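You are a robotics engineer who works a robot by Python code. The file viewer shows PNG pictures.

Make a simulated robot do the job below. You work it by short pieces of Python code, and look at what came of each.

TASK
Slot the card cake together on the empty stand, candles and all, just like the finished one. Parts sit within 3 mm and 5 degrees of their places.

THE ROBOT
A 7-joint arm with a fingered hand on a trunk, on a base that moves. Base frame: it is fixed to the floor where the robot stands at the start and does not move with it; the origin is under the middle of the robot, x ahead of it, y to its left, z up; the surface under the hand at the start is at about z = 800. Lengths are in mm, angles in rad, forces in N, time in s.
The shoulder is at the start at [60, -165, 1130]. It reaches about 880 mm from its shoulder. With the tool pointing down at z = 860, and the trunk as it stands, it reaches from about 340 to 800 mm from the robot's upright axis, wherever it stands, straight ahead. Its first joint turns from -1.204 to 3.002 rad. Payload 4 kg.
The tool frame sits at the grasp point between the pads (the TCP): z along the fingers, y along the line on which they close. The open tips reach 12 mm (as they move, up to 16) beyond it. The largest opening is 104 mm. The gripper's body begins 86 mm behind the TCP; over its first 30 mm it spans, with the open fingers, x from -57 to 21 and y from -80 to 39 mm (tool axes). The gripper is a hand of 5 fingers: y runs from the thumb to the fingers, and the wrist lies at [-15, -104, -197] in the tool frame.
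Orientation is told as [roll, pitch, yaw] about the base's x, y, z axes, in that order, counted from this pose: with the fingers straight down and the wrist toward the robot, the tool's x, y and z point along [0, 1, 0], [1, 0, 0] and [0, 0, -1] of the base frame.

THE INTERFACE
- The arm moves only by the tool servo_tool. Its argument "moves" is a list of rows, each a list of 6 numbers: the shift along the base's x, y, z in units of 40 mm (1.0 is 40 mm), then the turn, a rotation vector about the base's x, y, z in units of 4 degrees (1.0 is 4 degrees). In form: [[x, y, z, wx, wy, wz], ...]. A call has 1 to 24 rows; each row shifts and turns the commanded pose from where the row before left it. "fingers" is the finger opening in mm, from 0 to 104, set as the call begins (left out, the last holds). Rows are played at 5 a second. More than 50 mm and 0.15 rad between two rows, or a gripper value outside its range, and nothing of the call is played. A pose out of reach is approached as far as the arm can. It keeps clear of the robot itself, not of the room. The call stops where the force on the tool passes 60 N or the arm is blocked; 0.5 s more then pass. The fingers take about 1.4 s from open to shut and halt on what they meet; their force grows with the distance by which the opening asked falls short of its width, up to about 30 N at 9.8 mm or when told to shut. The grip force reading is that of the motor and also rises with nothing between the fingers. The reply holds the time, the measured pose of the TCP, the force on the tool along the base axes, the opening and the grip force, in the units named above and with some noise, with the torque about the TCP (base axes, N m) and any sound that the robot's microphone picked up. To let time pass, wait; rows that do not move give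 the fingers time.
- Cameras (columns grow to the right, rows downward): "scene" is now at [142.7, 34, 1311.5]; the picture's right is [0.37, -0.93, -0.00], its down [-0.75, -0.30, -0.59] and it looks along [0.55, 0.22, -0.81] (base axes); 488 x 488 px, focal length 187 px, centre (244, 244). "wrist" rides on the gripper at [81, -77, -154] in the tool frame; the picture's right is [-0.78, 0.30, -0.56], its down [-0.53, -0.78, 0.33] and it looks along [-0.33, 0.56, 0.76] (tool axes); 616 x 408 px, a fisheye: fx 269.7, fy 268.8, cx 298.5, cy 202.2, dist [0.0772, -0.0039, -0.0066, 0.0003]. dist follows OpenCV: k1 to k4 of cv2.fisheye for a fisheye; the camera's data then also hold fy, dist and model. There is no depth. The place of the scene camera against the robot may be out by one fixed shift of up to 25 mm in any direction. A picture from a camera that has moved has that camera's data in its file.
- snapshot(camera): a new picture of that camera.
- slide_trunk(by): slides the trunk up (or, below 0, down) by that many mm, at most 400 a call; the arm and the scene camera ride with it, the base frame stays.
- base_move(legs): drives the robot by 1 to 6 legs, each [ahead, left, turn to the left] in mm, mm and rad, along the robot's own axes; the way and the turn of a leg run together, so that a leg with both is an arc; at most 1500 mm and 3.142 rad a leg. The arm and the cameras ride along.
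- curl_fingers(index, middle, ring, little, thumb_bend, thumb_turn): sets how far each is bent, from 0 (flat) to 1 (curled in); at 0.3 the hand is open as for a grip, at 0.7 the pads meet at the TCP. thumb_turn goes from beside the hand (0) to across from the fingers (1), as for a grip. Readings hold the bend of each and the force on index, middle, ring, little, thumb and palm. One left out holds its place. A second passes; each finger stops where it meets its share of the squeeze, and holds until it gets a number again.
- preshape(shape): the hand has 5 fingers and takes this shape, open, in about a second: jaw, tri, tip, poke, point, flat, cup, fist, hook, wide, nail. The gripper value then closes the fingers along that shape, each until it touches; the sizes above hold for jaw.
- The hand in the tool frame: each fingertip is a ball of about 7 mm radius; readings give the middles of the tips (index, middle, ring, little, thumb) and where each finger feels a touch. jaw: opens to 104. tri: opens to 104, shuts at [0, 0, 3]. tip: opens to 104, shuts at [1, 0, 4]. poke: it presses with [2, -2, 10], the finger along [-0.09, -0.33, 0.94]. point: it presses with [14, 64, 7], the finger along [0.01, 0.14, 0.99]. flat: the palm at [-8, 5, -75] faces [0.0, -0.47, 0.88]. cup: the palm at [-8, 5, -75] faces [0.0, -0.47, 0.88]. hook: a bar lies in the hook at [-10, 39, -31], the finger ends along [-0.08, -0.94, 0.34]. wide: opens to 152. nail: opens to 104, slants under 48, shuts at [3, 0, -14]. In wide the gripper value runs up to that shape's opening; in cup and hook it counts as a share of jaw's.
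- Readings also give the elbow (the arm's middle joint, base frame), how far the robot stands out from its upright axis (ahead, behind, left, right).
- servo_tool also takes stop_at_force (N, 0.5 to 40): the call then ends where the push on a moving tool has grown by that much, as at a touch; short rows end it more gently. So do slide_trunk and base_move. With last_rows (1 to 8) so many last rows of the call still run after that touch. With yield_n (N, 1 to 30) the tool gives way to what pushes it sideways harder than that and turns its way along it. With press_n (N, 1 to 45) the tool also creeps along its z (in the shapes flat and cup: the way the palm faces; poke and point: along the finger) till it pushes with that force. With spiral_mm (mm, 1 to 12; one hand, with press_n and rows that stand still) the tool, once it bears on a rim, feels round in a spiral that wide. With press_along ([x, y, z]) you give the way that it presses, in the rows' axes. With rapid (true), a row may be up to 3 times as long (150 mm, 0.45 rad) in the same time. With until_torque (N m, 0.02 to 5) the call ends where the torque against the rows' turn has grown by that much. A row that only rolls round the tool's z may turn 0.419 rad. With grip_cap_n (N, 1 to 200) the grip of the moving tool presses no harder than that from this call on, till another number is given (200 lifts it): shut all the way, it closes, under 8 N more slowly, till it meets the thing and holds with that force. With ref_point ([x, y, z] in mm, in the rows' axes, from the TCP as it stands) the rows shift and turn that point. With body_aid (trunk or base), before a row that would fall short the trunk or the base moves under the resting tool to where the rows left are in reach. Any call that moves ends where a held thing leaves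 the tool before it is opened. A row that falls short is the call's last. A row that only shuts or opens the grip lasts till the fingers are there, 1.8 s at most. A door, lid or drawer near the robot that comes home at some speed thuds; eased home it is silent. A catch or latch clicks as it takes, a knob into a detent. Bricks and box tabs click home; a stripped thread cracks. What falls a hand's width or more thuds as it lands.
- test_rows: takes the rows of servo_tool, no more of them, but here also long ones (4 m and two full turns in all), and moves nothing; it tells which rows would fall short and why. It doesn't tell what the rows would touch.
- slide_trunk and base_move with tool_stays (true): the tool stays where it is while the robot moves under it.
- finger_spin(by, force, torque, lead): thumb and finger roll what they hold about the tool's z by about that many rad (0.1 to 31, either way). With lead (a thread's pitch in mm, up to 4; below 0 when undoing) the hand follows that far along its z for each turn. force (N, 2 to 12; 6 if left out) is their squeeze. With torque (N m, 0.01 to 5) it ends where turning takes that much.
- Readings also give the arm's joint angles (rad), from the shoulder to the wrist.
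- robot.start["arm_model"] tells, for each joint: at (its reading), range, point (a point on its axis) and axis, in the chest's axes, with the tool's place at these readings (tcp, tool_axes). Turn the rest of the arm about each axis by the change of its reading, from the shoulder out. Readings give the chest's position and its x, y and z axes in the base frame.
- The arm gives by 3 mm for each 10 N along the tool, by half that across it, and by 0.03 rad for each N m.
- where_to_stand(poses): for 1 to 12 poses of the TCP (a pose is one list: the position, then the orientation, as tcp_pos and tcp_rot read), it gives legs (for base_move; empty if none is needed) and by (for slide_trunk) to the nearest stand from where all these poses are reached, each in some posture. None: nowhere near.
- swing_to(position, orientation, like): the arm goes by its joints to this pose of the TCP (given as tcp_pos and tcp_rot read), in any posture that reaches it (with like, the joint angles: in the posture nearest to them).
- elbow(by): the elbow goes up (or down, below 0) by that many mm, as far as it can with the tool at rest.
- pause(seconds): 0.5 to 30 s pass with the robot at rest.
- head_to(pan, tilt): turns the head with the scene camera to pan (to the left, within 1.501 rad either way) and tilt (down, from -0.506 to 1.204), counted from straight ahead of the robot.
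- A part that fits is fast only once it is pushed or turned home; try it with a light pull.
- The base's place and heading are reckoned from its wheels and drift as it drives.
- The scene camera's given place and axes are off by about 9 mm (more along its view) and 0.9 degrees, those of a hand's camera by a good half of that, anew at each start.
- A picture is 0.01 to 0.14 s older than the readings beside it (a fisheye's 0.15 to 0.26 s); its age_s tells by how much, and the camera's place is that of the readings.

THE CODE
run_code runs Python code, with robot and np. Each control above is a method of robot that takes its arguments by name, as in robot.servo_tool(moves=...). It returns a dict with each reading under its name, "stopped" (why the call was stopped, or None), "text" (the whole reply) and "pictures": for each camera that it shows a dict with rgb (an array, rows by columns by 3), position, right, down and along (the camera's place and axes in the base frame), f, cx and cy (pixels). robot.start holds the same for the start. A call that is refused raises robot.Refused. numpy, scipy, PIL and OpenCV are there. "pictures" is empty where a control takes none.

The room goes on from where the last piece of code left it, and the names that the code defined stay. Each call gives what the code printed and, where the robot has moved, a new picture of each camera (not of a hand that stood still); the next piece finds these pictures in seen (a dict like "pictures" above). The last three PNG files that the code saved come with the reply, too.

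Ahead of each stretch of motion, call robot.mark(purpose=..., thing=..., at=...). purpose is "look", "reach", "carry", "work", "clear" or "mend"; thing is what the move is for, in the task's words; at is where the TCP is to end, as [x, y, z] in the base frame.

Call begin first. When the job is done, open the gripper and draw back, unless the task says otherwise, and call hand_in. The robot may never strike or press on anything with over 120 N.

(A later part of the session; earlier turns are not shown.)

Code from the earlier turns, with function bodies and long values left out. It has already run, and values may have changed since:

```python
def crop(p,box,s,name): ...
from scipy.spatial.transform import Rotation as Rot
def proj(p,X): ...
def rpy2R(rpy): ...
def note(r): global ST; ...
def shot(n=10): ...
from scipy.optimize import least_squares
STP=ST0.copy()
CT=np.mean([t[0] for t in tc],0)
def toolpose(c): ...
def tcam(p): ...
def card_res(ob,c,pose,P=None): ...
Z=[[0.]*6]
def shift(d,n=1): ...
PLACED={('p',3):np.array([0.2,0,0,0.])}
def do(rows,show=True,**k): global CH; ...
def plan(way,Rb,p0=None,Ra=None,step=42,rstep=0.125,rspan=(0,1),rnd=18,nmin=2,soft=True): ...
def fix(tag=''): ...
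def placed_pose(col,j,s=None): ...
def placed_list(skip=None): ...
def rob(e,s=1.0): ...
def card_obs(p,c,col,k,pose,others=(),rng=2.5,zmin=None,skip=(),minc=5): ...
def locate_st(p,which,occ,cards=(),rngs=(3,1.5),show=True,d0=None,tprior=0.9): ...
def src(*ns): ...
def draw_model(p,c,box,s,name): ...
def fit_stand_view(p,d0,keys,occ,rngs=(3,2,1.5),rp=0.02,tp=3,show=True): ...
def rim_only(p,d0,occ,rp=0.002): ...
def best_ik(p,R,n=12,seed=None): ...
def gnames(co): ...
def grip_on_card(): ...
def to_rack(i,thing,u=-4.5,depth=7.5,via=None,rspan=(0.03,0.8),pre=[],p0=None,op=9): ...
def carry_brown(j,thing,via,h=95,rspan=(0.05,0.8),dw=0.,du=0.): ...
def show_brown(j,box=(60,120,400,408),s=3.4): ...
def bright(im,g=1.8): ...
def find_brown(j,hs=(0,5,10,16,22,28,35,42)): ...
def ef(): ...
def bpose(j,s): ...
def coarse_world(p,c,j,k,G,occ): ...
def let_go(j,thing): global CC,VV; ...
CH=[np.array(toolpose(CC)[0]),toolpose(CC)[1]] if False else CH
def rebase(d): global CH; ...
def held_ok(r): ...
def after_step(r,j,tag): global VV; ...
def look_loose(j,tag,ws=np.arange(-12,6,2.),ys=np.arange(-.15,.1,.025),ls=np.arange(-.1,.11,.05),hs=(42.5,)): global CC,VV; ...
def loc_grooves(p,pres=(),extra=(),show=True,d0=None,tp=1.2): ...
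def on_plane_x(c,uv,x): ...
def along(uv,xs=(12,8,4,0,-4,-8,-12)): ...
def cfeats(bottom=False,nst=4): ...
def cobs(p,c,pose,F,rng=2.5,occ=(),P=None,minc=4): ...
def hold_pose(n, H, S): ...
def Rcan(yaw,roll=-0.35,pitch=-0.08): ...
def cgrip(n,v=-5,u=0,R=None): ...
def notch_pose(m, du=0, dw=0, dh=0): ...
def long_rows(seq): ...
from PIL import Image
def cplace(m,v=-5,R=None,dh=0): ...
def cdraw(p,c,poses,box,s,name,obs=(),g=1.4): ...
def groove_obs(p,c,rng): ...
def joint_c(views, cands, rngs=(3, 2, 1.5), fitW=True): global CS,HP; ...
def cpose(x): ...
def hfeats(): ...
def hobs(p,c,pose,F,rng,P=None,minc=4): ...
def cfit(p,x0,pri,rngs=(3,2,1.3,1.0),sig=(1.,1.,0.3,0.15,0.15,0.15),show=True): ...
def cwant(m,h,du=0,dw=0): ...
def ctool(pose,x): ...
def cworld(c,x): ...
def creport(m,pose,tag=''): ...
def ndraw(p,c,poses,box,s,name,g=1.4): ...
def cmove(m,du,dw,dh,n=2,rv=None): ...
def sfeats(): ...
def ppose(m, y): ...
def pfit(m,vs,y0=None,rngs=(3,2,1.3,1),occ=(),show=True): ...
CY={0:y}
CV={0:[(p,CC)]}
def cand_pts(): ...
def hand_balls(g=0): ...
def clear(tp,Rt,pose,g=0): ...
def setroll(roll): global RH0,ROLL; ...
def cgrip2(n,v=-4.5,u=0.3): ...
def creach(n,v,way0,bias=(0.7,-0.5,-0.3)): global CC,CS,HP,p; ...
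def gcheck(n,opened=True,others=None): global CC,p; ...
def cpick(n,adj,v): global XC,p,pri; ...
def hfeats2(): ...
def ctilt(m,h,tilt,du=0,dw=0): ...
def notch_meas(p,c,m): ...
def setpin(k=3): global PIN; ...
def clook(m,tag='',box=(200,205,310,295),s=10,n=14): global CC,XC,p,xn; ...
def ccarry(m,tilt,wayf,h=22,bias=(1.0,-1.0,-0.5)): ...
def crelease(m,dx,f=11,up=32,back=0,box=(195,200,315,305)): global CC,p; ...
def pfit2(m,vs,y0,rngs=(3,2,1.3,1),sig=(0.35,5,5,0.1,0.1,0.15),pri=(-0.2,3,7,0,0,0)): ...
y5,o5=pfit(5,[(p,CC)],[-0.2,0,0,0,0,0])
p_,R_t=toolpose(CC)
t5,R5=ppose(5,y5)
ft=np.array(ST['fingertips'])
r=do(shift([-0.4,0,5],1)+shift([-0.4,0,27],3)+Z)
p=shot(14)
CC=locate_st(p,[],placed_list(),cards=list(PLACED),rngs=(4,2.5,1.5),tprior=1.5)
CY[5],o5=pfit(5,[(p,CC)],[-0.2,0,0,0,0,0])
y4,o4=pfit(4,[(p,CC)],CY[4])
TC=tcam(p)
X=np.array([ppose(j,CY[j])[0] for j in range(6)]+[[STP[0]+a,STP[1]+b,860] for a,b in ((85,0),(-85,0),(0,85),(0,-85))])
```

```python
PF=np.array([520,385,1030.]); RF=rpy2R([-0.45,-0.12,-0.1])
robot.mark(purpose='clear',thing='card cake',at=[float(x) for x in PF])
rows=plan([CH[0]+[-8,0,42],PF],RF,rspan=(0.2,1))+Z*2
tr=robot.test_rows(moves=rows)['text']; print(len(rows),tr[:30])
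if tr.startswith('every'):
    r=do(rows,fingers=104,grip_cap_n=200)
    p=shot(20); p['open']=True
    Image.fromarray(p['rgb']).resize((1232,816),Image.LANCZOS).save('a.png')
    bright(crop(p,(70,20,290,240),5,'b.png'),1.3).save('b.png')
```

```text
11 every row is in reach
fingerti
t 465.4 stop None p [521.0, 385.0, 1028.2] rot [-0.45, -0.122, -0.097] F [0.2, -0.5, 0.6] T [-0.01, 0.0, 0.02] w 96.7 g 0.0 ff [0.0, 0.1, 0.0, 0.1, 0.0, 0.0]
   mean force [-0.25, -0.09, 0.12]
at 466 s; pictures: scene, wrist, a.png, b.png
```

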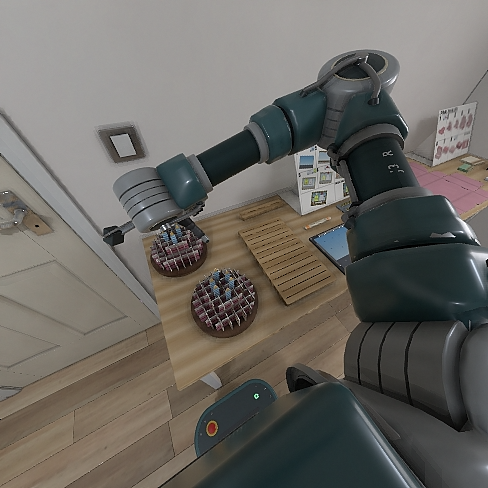

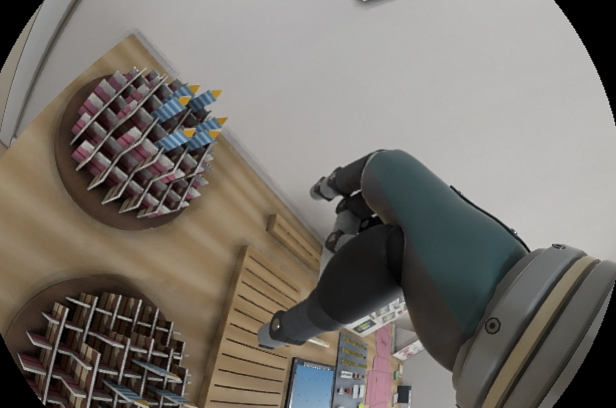

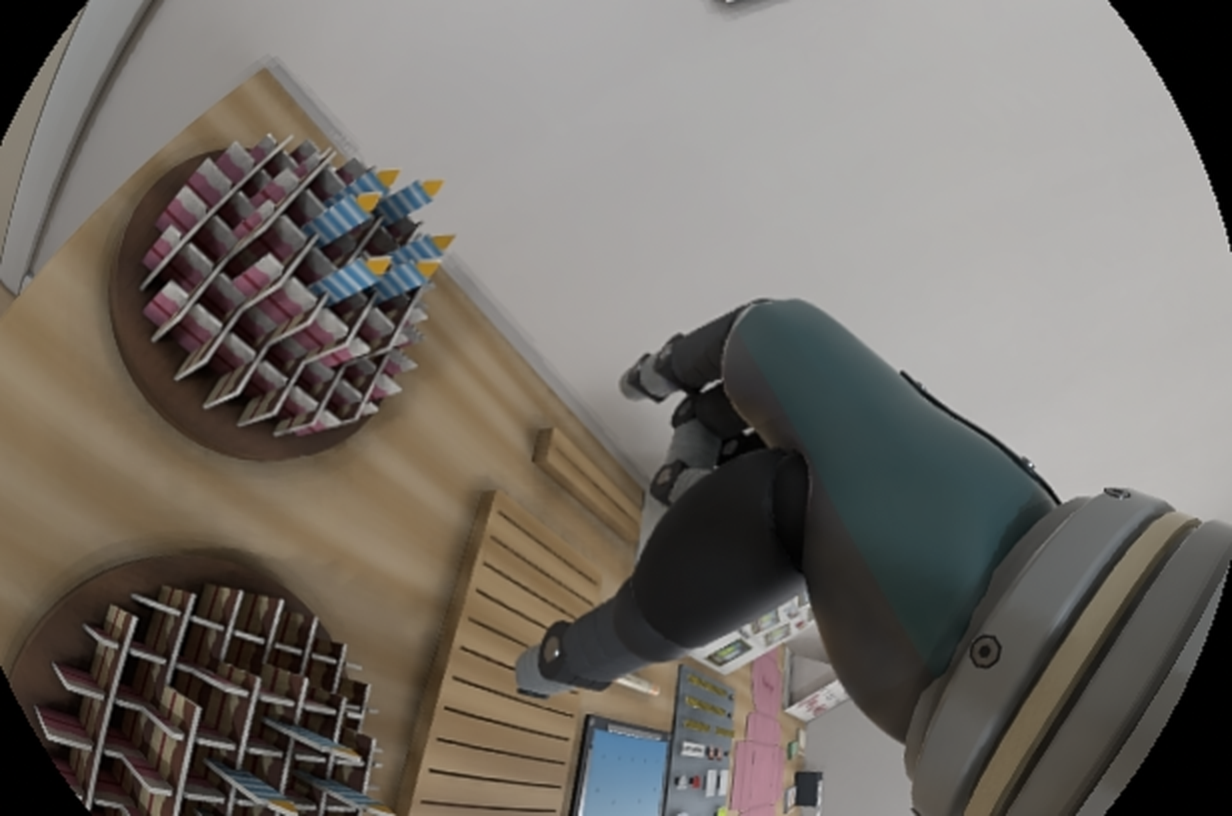

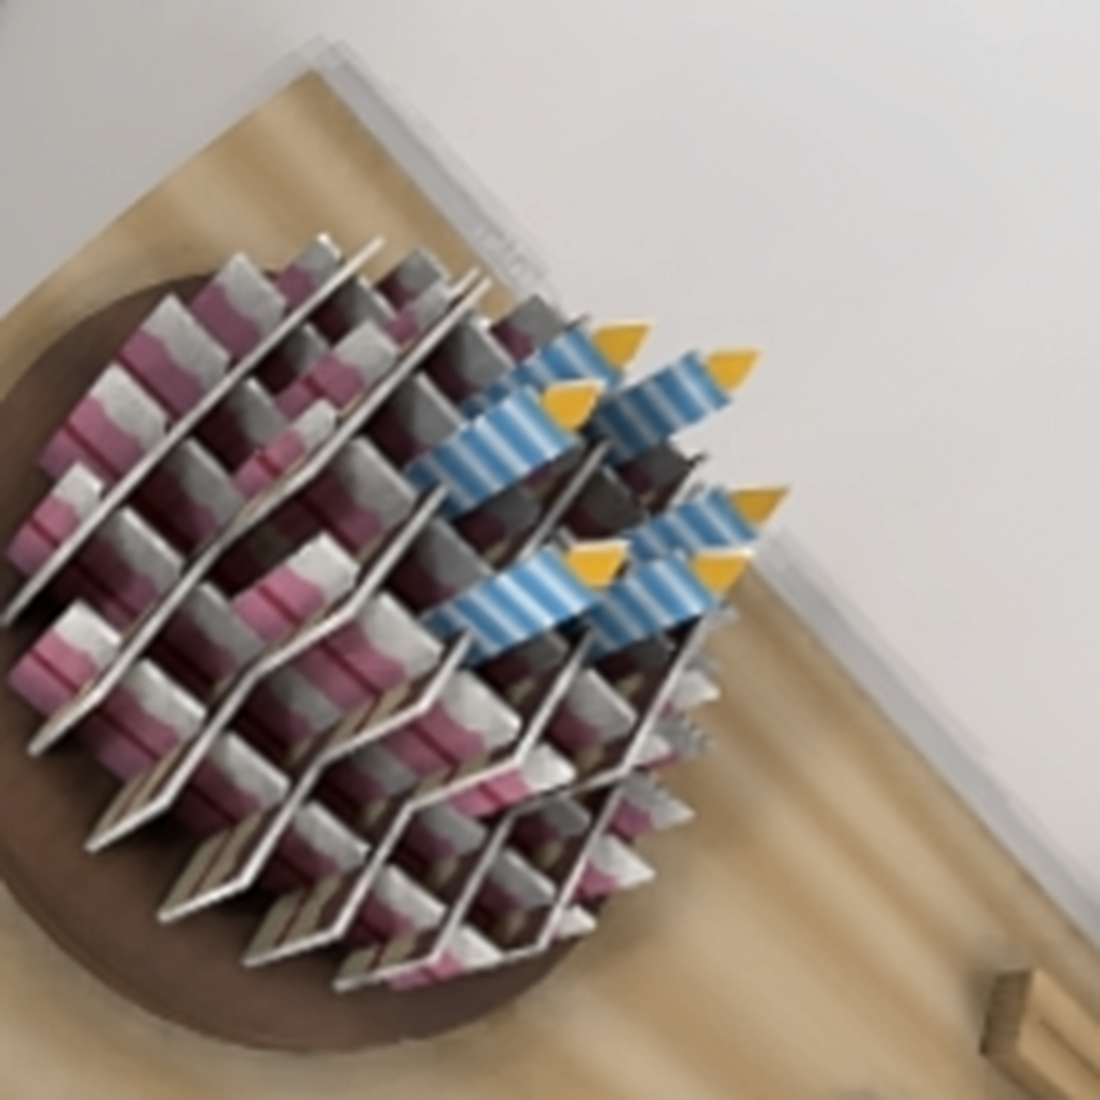

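```python
pf=p; cf=locate_st(pf,[],placed_list(),cards=list(PLACED),rngs=(4,2.5,1.5),tprior=1.5)
draw_model(pf,cf,(50,50,250,240),5.5,'a.png')
def locv(q): return locate_st(q,[],placed_list(),cards=list(PLACED),rngs=(4,2.5,1.5),tprior=1.5,show=False)
last=[(pf,cf),CV[5][0],CV[4][0],CV[3][0]]
occ=placed_list()
for key in PLACED:
    t0,R0_=placed_pose(*key); x=np.zeros(6)
    def ps(x): return t0+R0_@x[:3],Rot.from_rotvec(R0_@x[3:]).as_matrix()@R0_
    oth=[o_ for o_ in occ if np.linalg.norm(o_[2][0]-t0)>0.5 or o_[0]!=key[0]]
    for rng in (3,1.5):
        obs=[card_obs(q,c,key[0],abs(key[1]),ps(x),oth,rng,zmin=STP[2]+3,skip=('bot',)) for q,c in last]
        so=least_squares(lambda x:np.concatenate([rob(card_res(o,c,ps(x))/0.25,1.5)*0.6 for o,(q,c) in zip(obs,last)]+[x/[3,3,3,.05,.05,.05]]),x,x_scale=[1,1,1,.01,.01,.01]); x=so.x
    n=sum(len(o_[2]) for o in obs for o_ in o); top=R0_.T@(ps(x)[0]+ps(x)[1]@[0,0,40]-(t0+R0_@[0,0,40]))
    print(key,n,'shift along,across,up',np.round(top,1),'deg',np.round(np.degrees(x[3:]),1))
cocc=lambda j:[]
for j in range(6):
    y,_=pfit(j,[CV[5][0]]+([CV[4][0]] if j in (2,3,4) else [])+([CV[3][0]] if j<4 else [])+([(pf,cf)] if j in (0,2,3,4) else []),CY[j]); CY[j]=y
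cdraw(pf,cf,[ppose(j,CY[j]) for j in range(6)],(140,70,240,165),10,'b.png',g=1.2)
```

```text
locate rim 9 mad 0.25 cards [6, 33, 62, 77, 132, 167, 99, 36, 36, 74, 83, 102, 83, 33] mad 0.11 d [ 1.05 -0.49  3.95] [ 0.43 -0.04  0.32]
('p', 3) 56 shift along,across,up [-1.2  0.4 -0.5] deg [0.3 0.2 0.2]
('p', 2) 141 shift along,across,up [-0.9  0.3 -0.2] deg [0.2 0.  0.2]
('p', 1) 238 shift along,across,up [ 0.3 -0.3  0.9] deg [ 0.3 -0.7 -0.3]
('p', 0) 259 shift along,across,up [ 0.1  0.2 -0. ] deg [0.3 0.1 0.1]
('p', -1) 223 shift along,across,up [-0.2  0.1 -0.2] deg [ 0.3 -0.1 -0.1]
('p', -2) 239 shift along,across,up [-0.  -0.   0.1] deg [0.2 0.1 0.1]
('p', -3) 146 shift along,across,up [-0.1  0.   0.5] deg [ 1.1 -0.1  0.1]
('b', -3) 70 shift along,across,up [ 0.4 -0.4  1.6] deg [ 0.8  0.5 -0.3]
('b', 3) 422 shift along,across,up [-0.1  0.1 -0. ] deg [ 0.3 -0.1 -0.5]
('b', -2) 248 shift along,across,up [ 0.2 -0.1  0.9] deg [ 0.   0.4 -0.3]
('b', -1) 355 shift along,across,up [ 0.6 -0.   0.1] deg [ 0.2 -0.1 -0.3]
('b', 0) 491 shift along,across,up [-0.1 -0.1  0.1] deg [ 0.2 -0.1 -0.2]
('b', 1) 574 shift along,across,up [-0.1 -0.1  0.1] deg [ 0.2 -0.1 -0.2]
('b', 2) 641 shift along,across,up [ 0.1  0.  -0.1] deg [ 0.2 -0.2 -0.3]
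candle 0 281 mad 0.11 du,dw,h [ 0.19  0.7  -0.67] rot u,w,up deg [ 0.08  0.28 -0.75] sd [0.2  0.07 0.08] [0.16 0.45 0.33]
candle 1 219 mad 0.13 du,dw,h [-0.42  0.74 -1.07] rot u,w,up deg [0.17 0.39 0.84] sd [0.27 0.1  0.21] [0.19 0.67 0.34]
candle 2 356 mad 0.13 du,dw,h [-0.24 -0.28 -0.45] rot u,w,up deg [ 0.14 -1.04  1.27] sd [0.16 0.06 0.08] [0.13 0.39 0.26]
candle 3 436 mad 0.12 du,dw,h [-0.09  0.15 -0.81] rot u,w,up deg [ 0.14  0.35 -0.46] sd [0.14 0.08 0.09] [0.14 0.3  0.29]
candle 4 336 mad 0.10 du,dw,h [-0.29  0.13 -0.65] rot u,w,up deg [ 0.04 -0.09  0.78] sd [0.14 0.06 0.08] [0.13 0.32 0.28]
candle 5 110 mad 0.11 du,dw,h [-0.09 -0.18 -0.11] rot u,w,up deg [-0.39 -1.41 -0.51] sd [0.32 0.17 0.36] [0.3  0.84 0.46]
at 466 s; pictures: a.png, b.png
```

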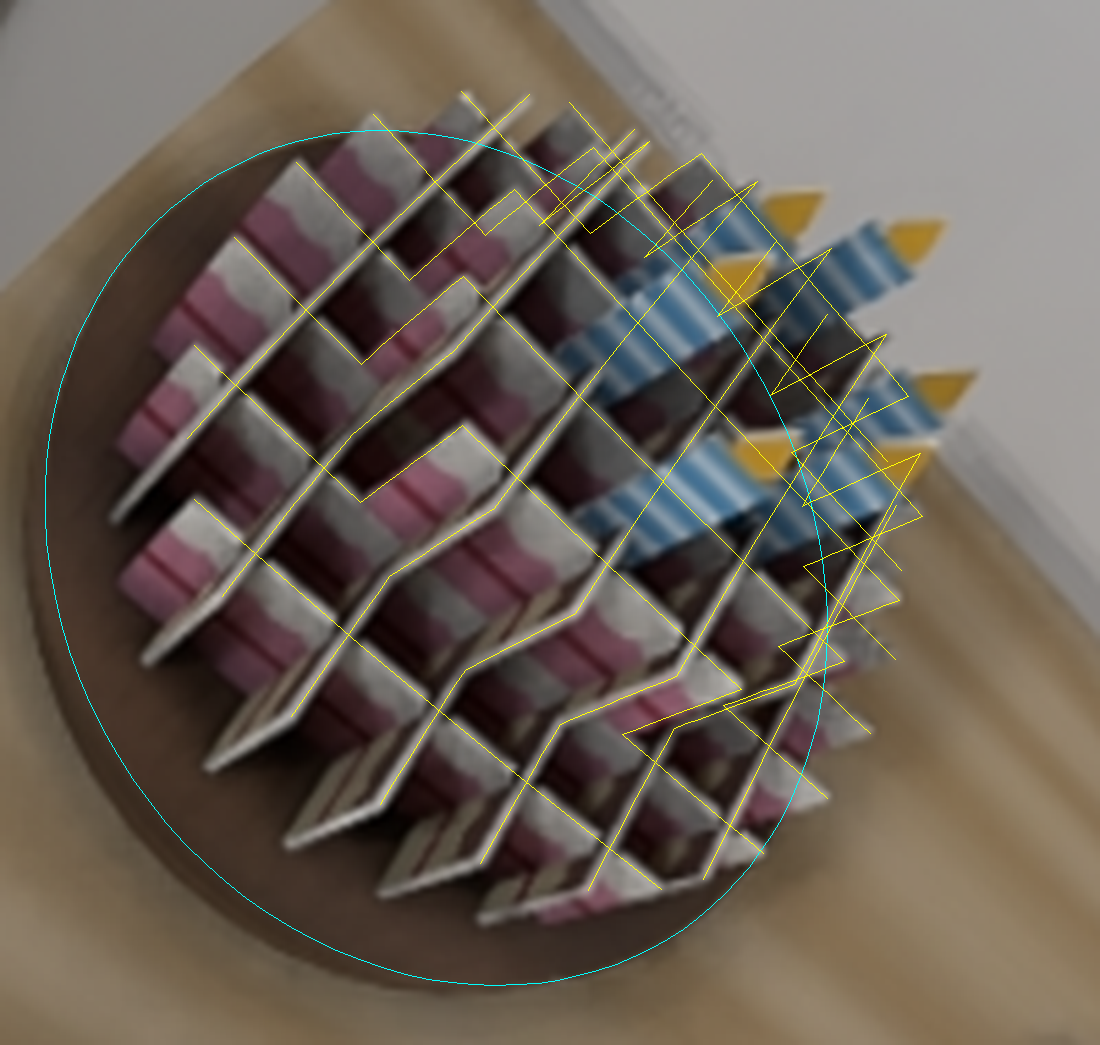

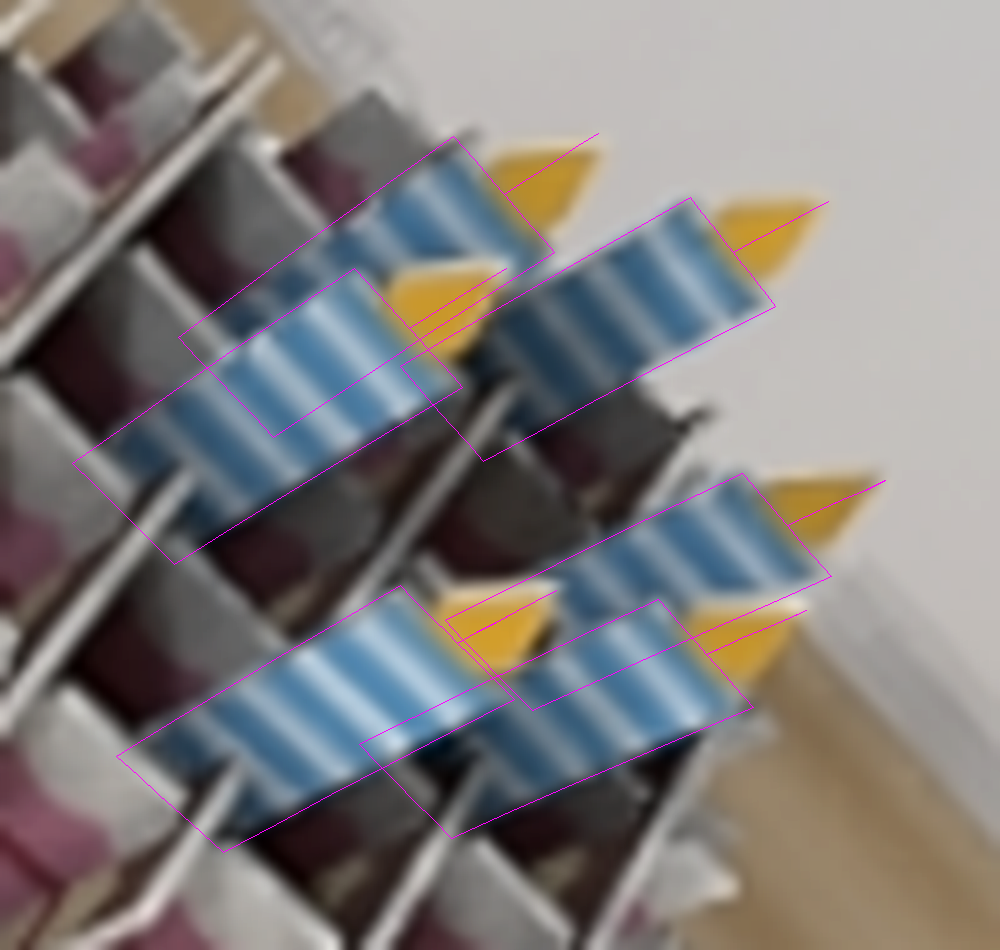

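```python
ps=[robot.snapshot(camera='scene')['pictures']['scene'] for _ in range(12)]
A=np.mean([q['rgb'].astype(float) for q in ps],0).astype(np.uint8)
bright(crop(A,(120,130,400,360),4,'a.png'),1.2).save('a.png')
Image.fromarray(robot.start['pictures']['scene']['rgb']).resize((976,976),Image.LANCZOS).save('b.png')
```

```text
at 468 s; pictures: a.png, b.png
```

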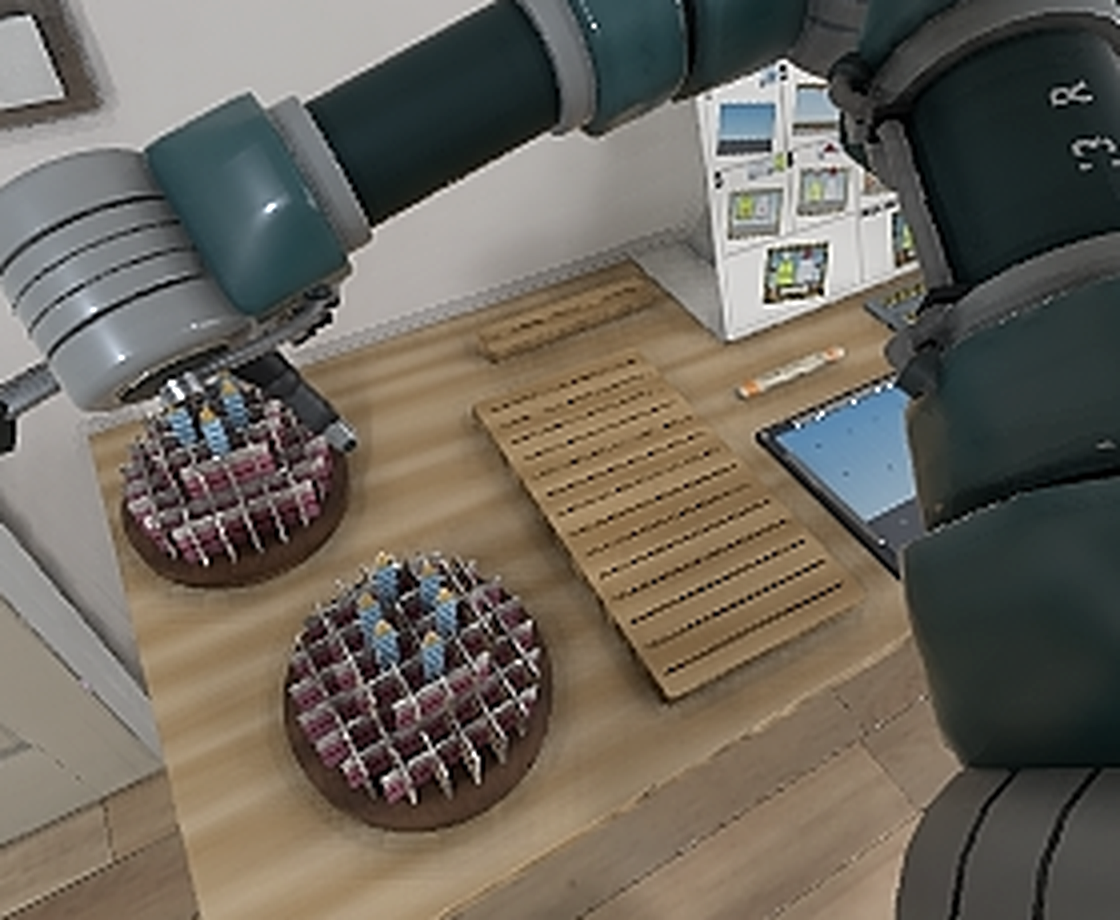

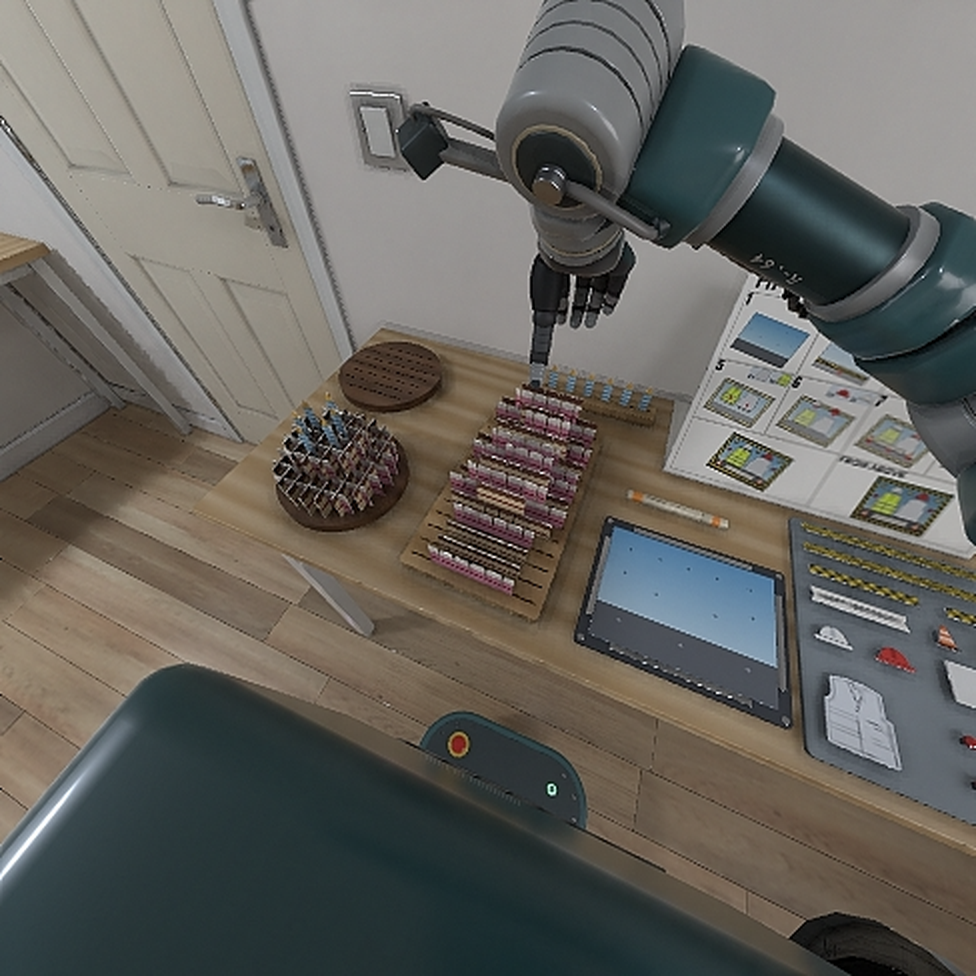

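Request:
hand_in()

```text
Handed in.
```

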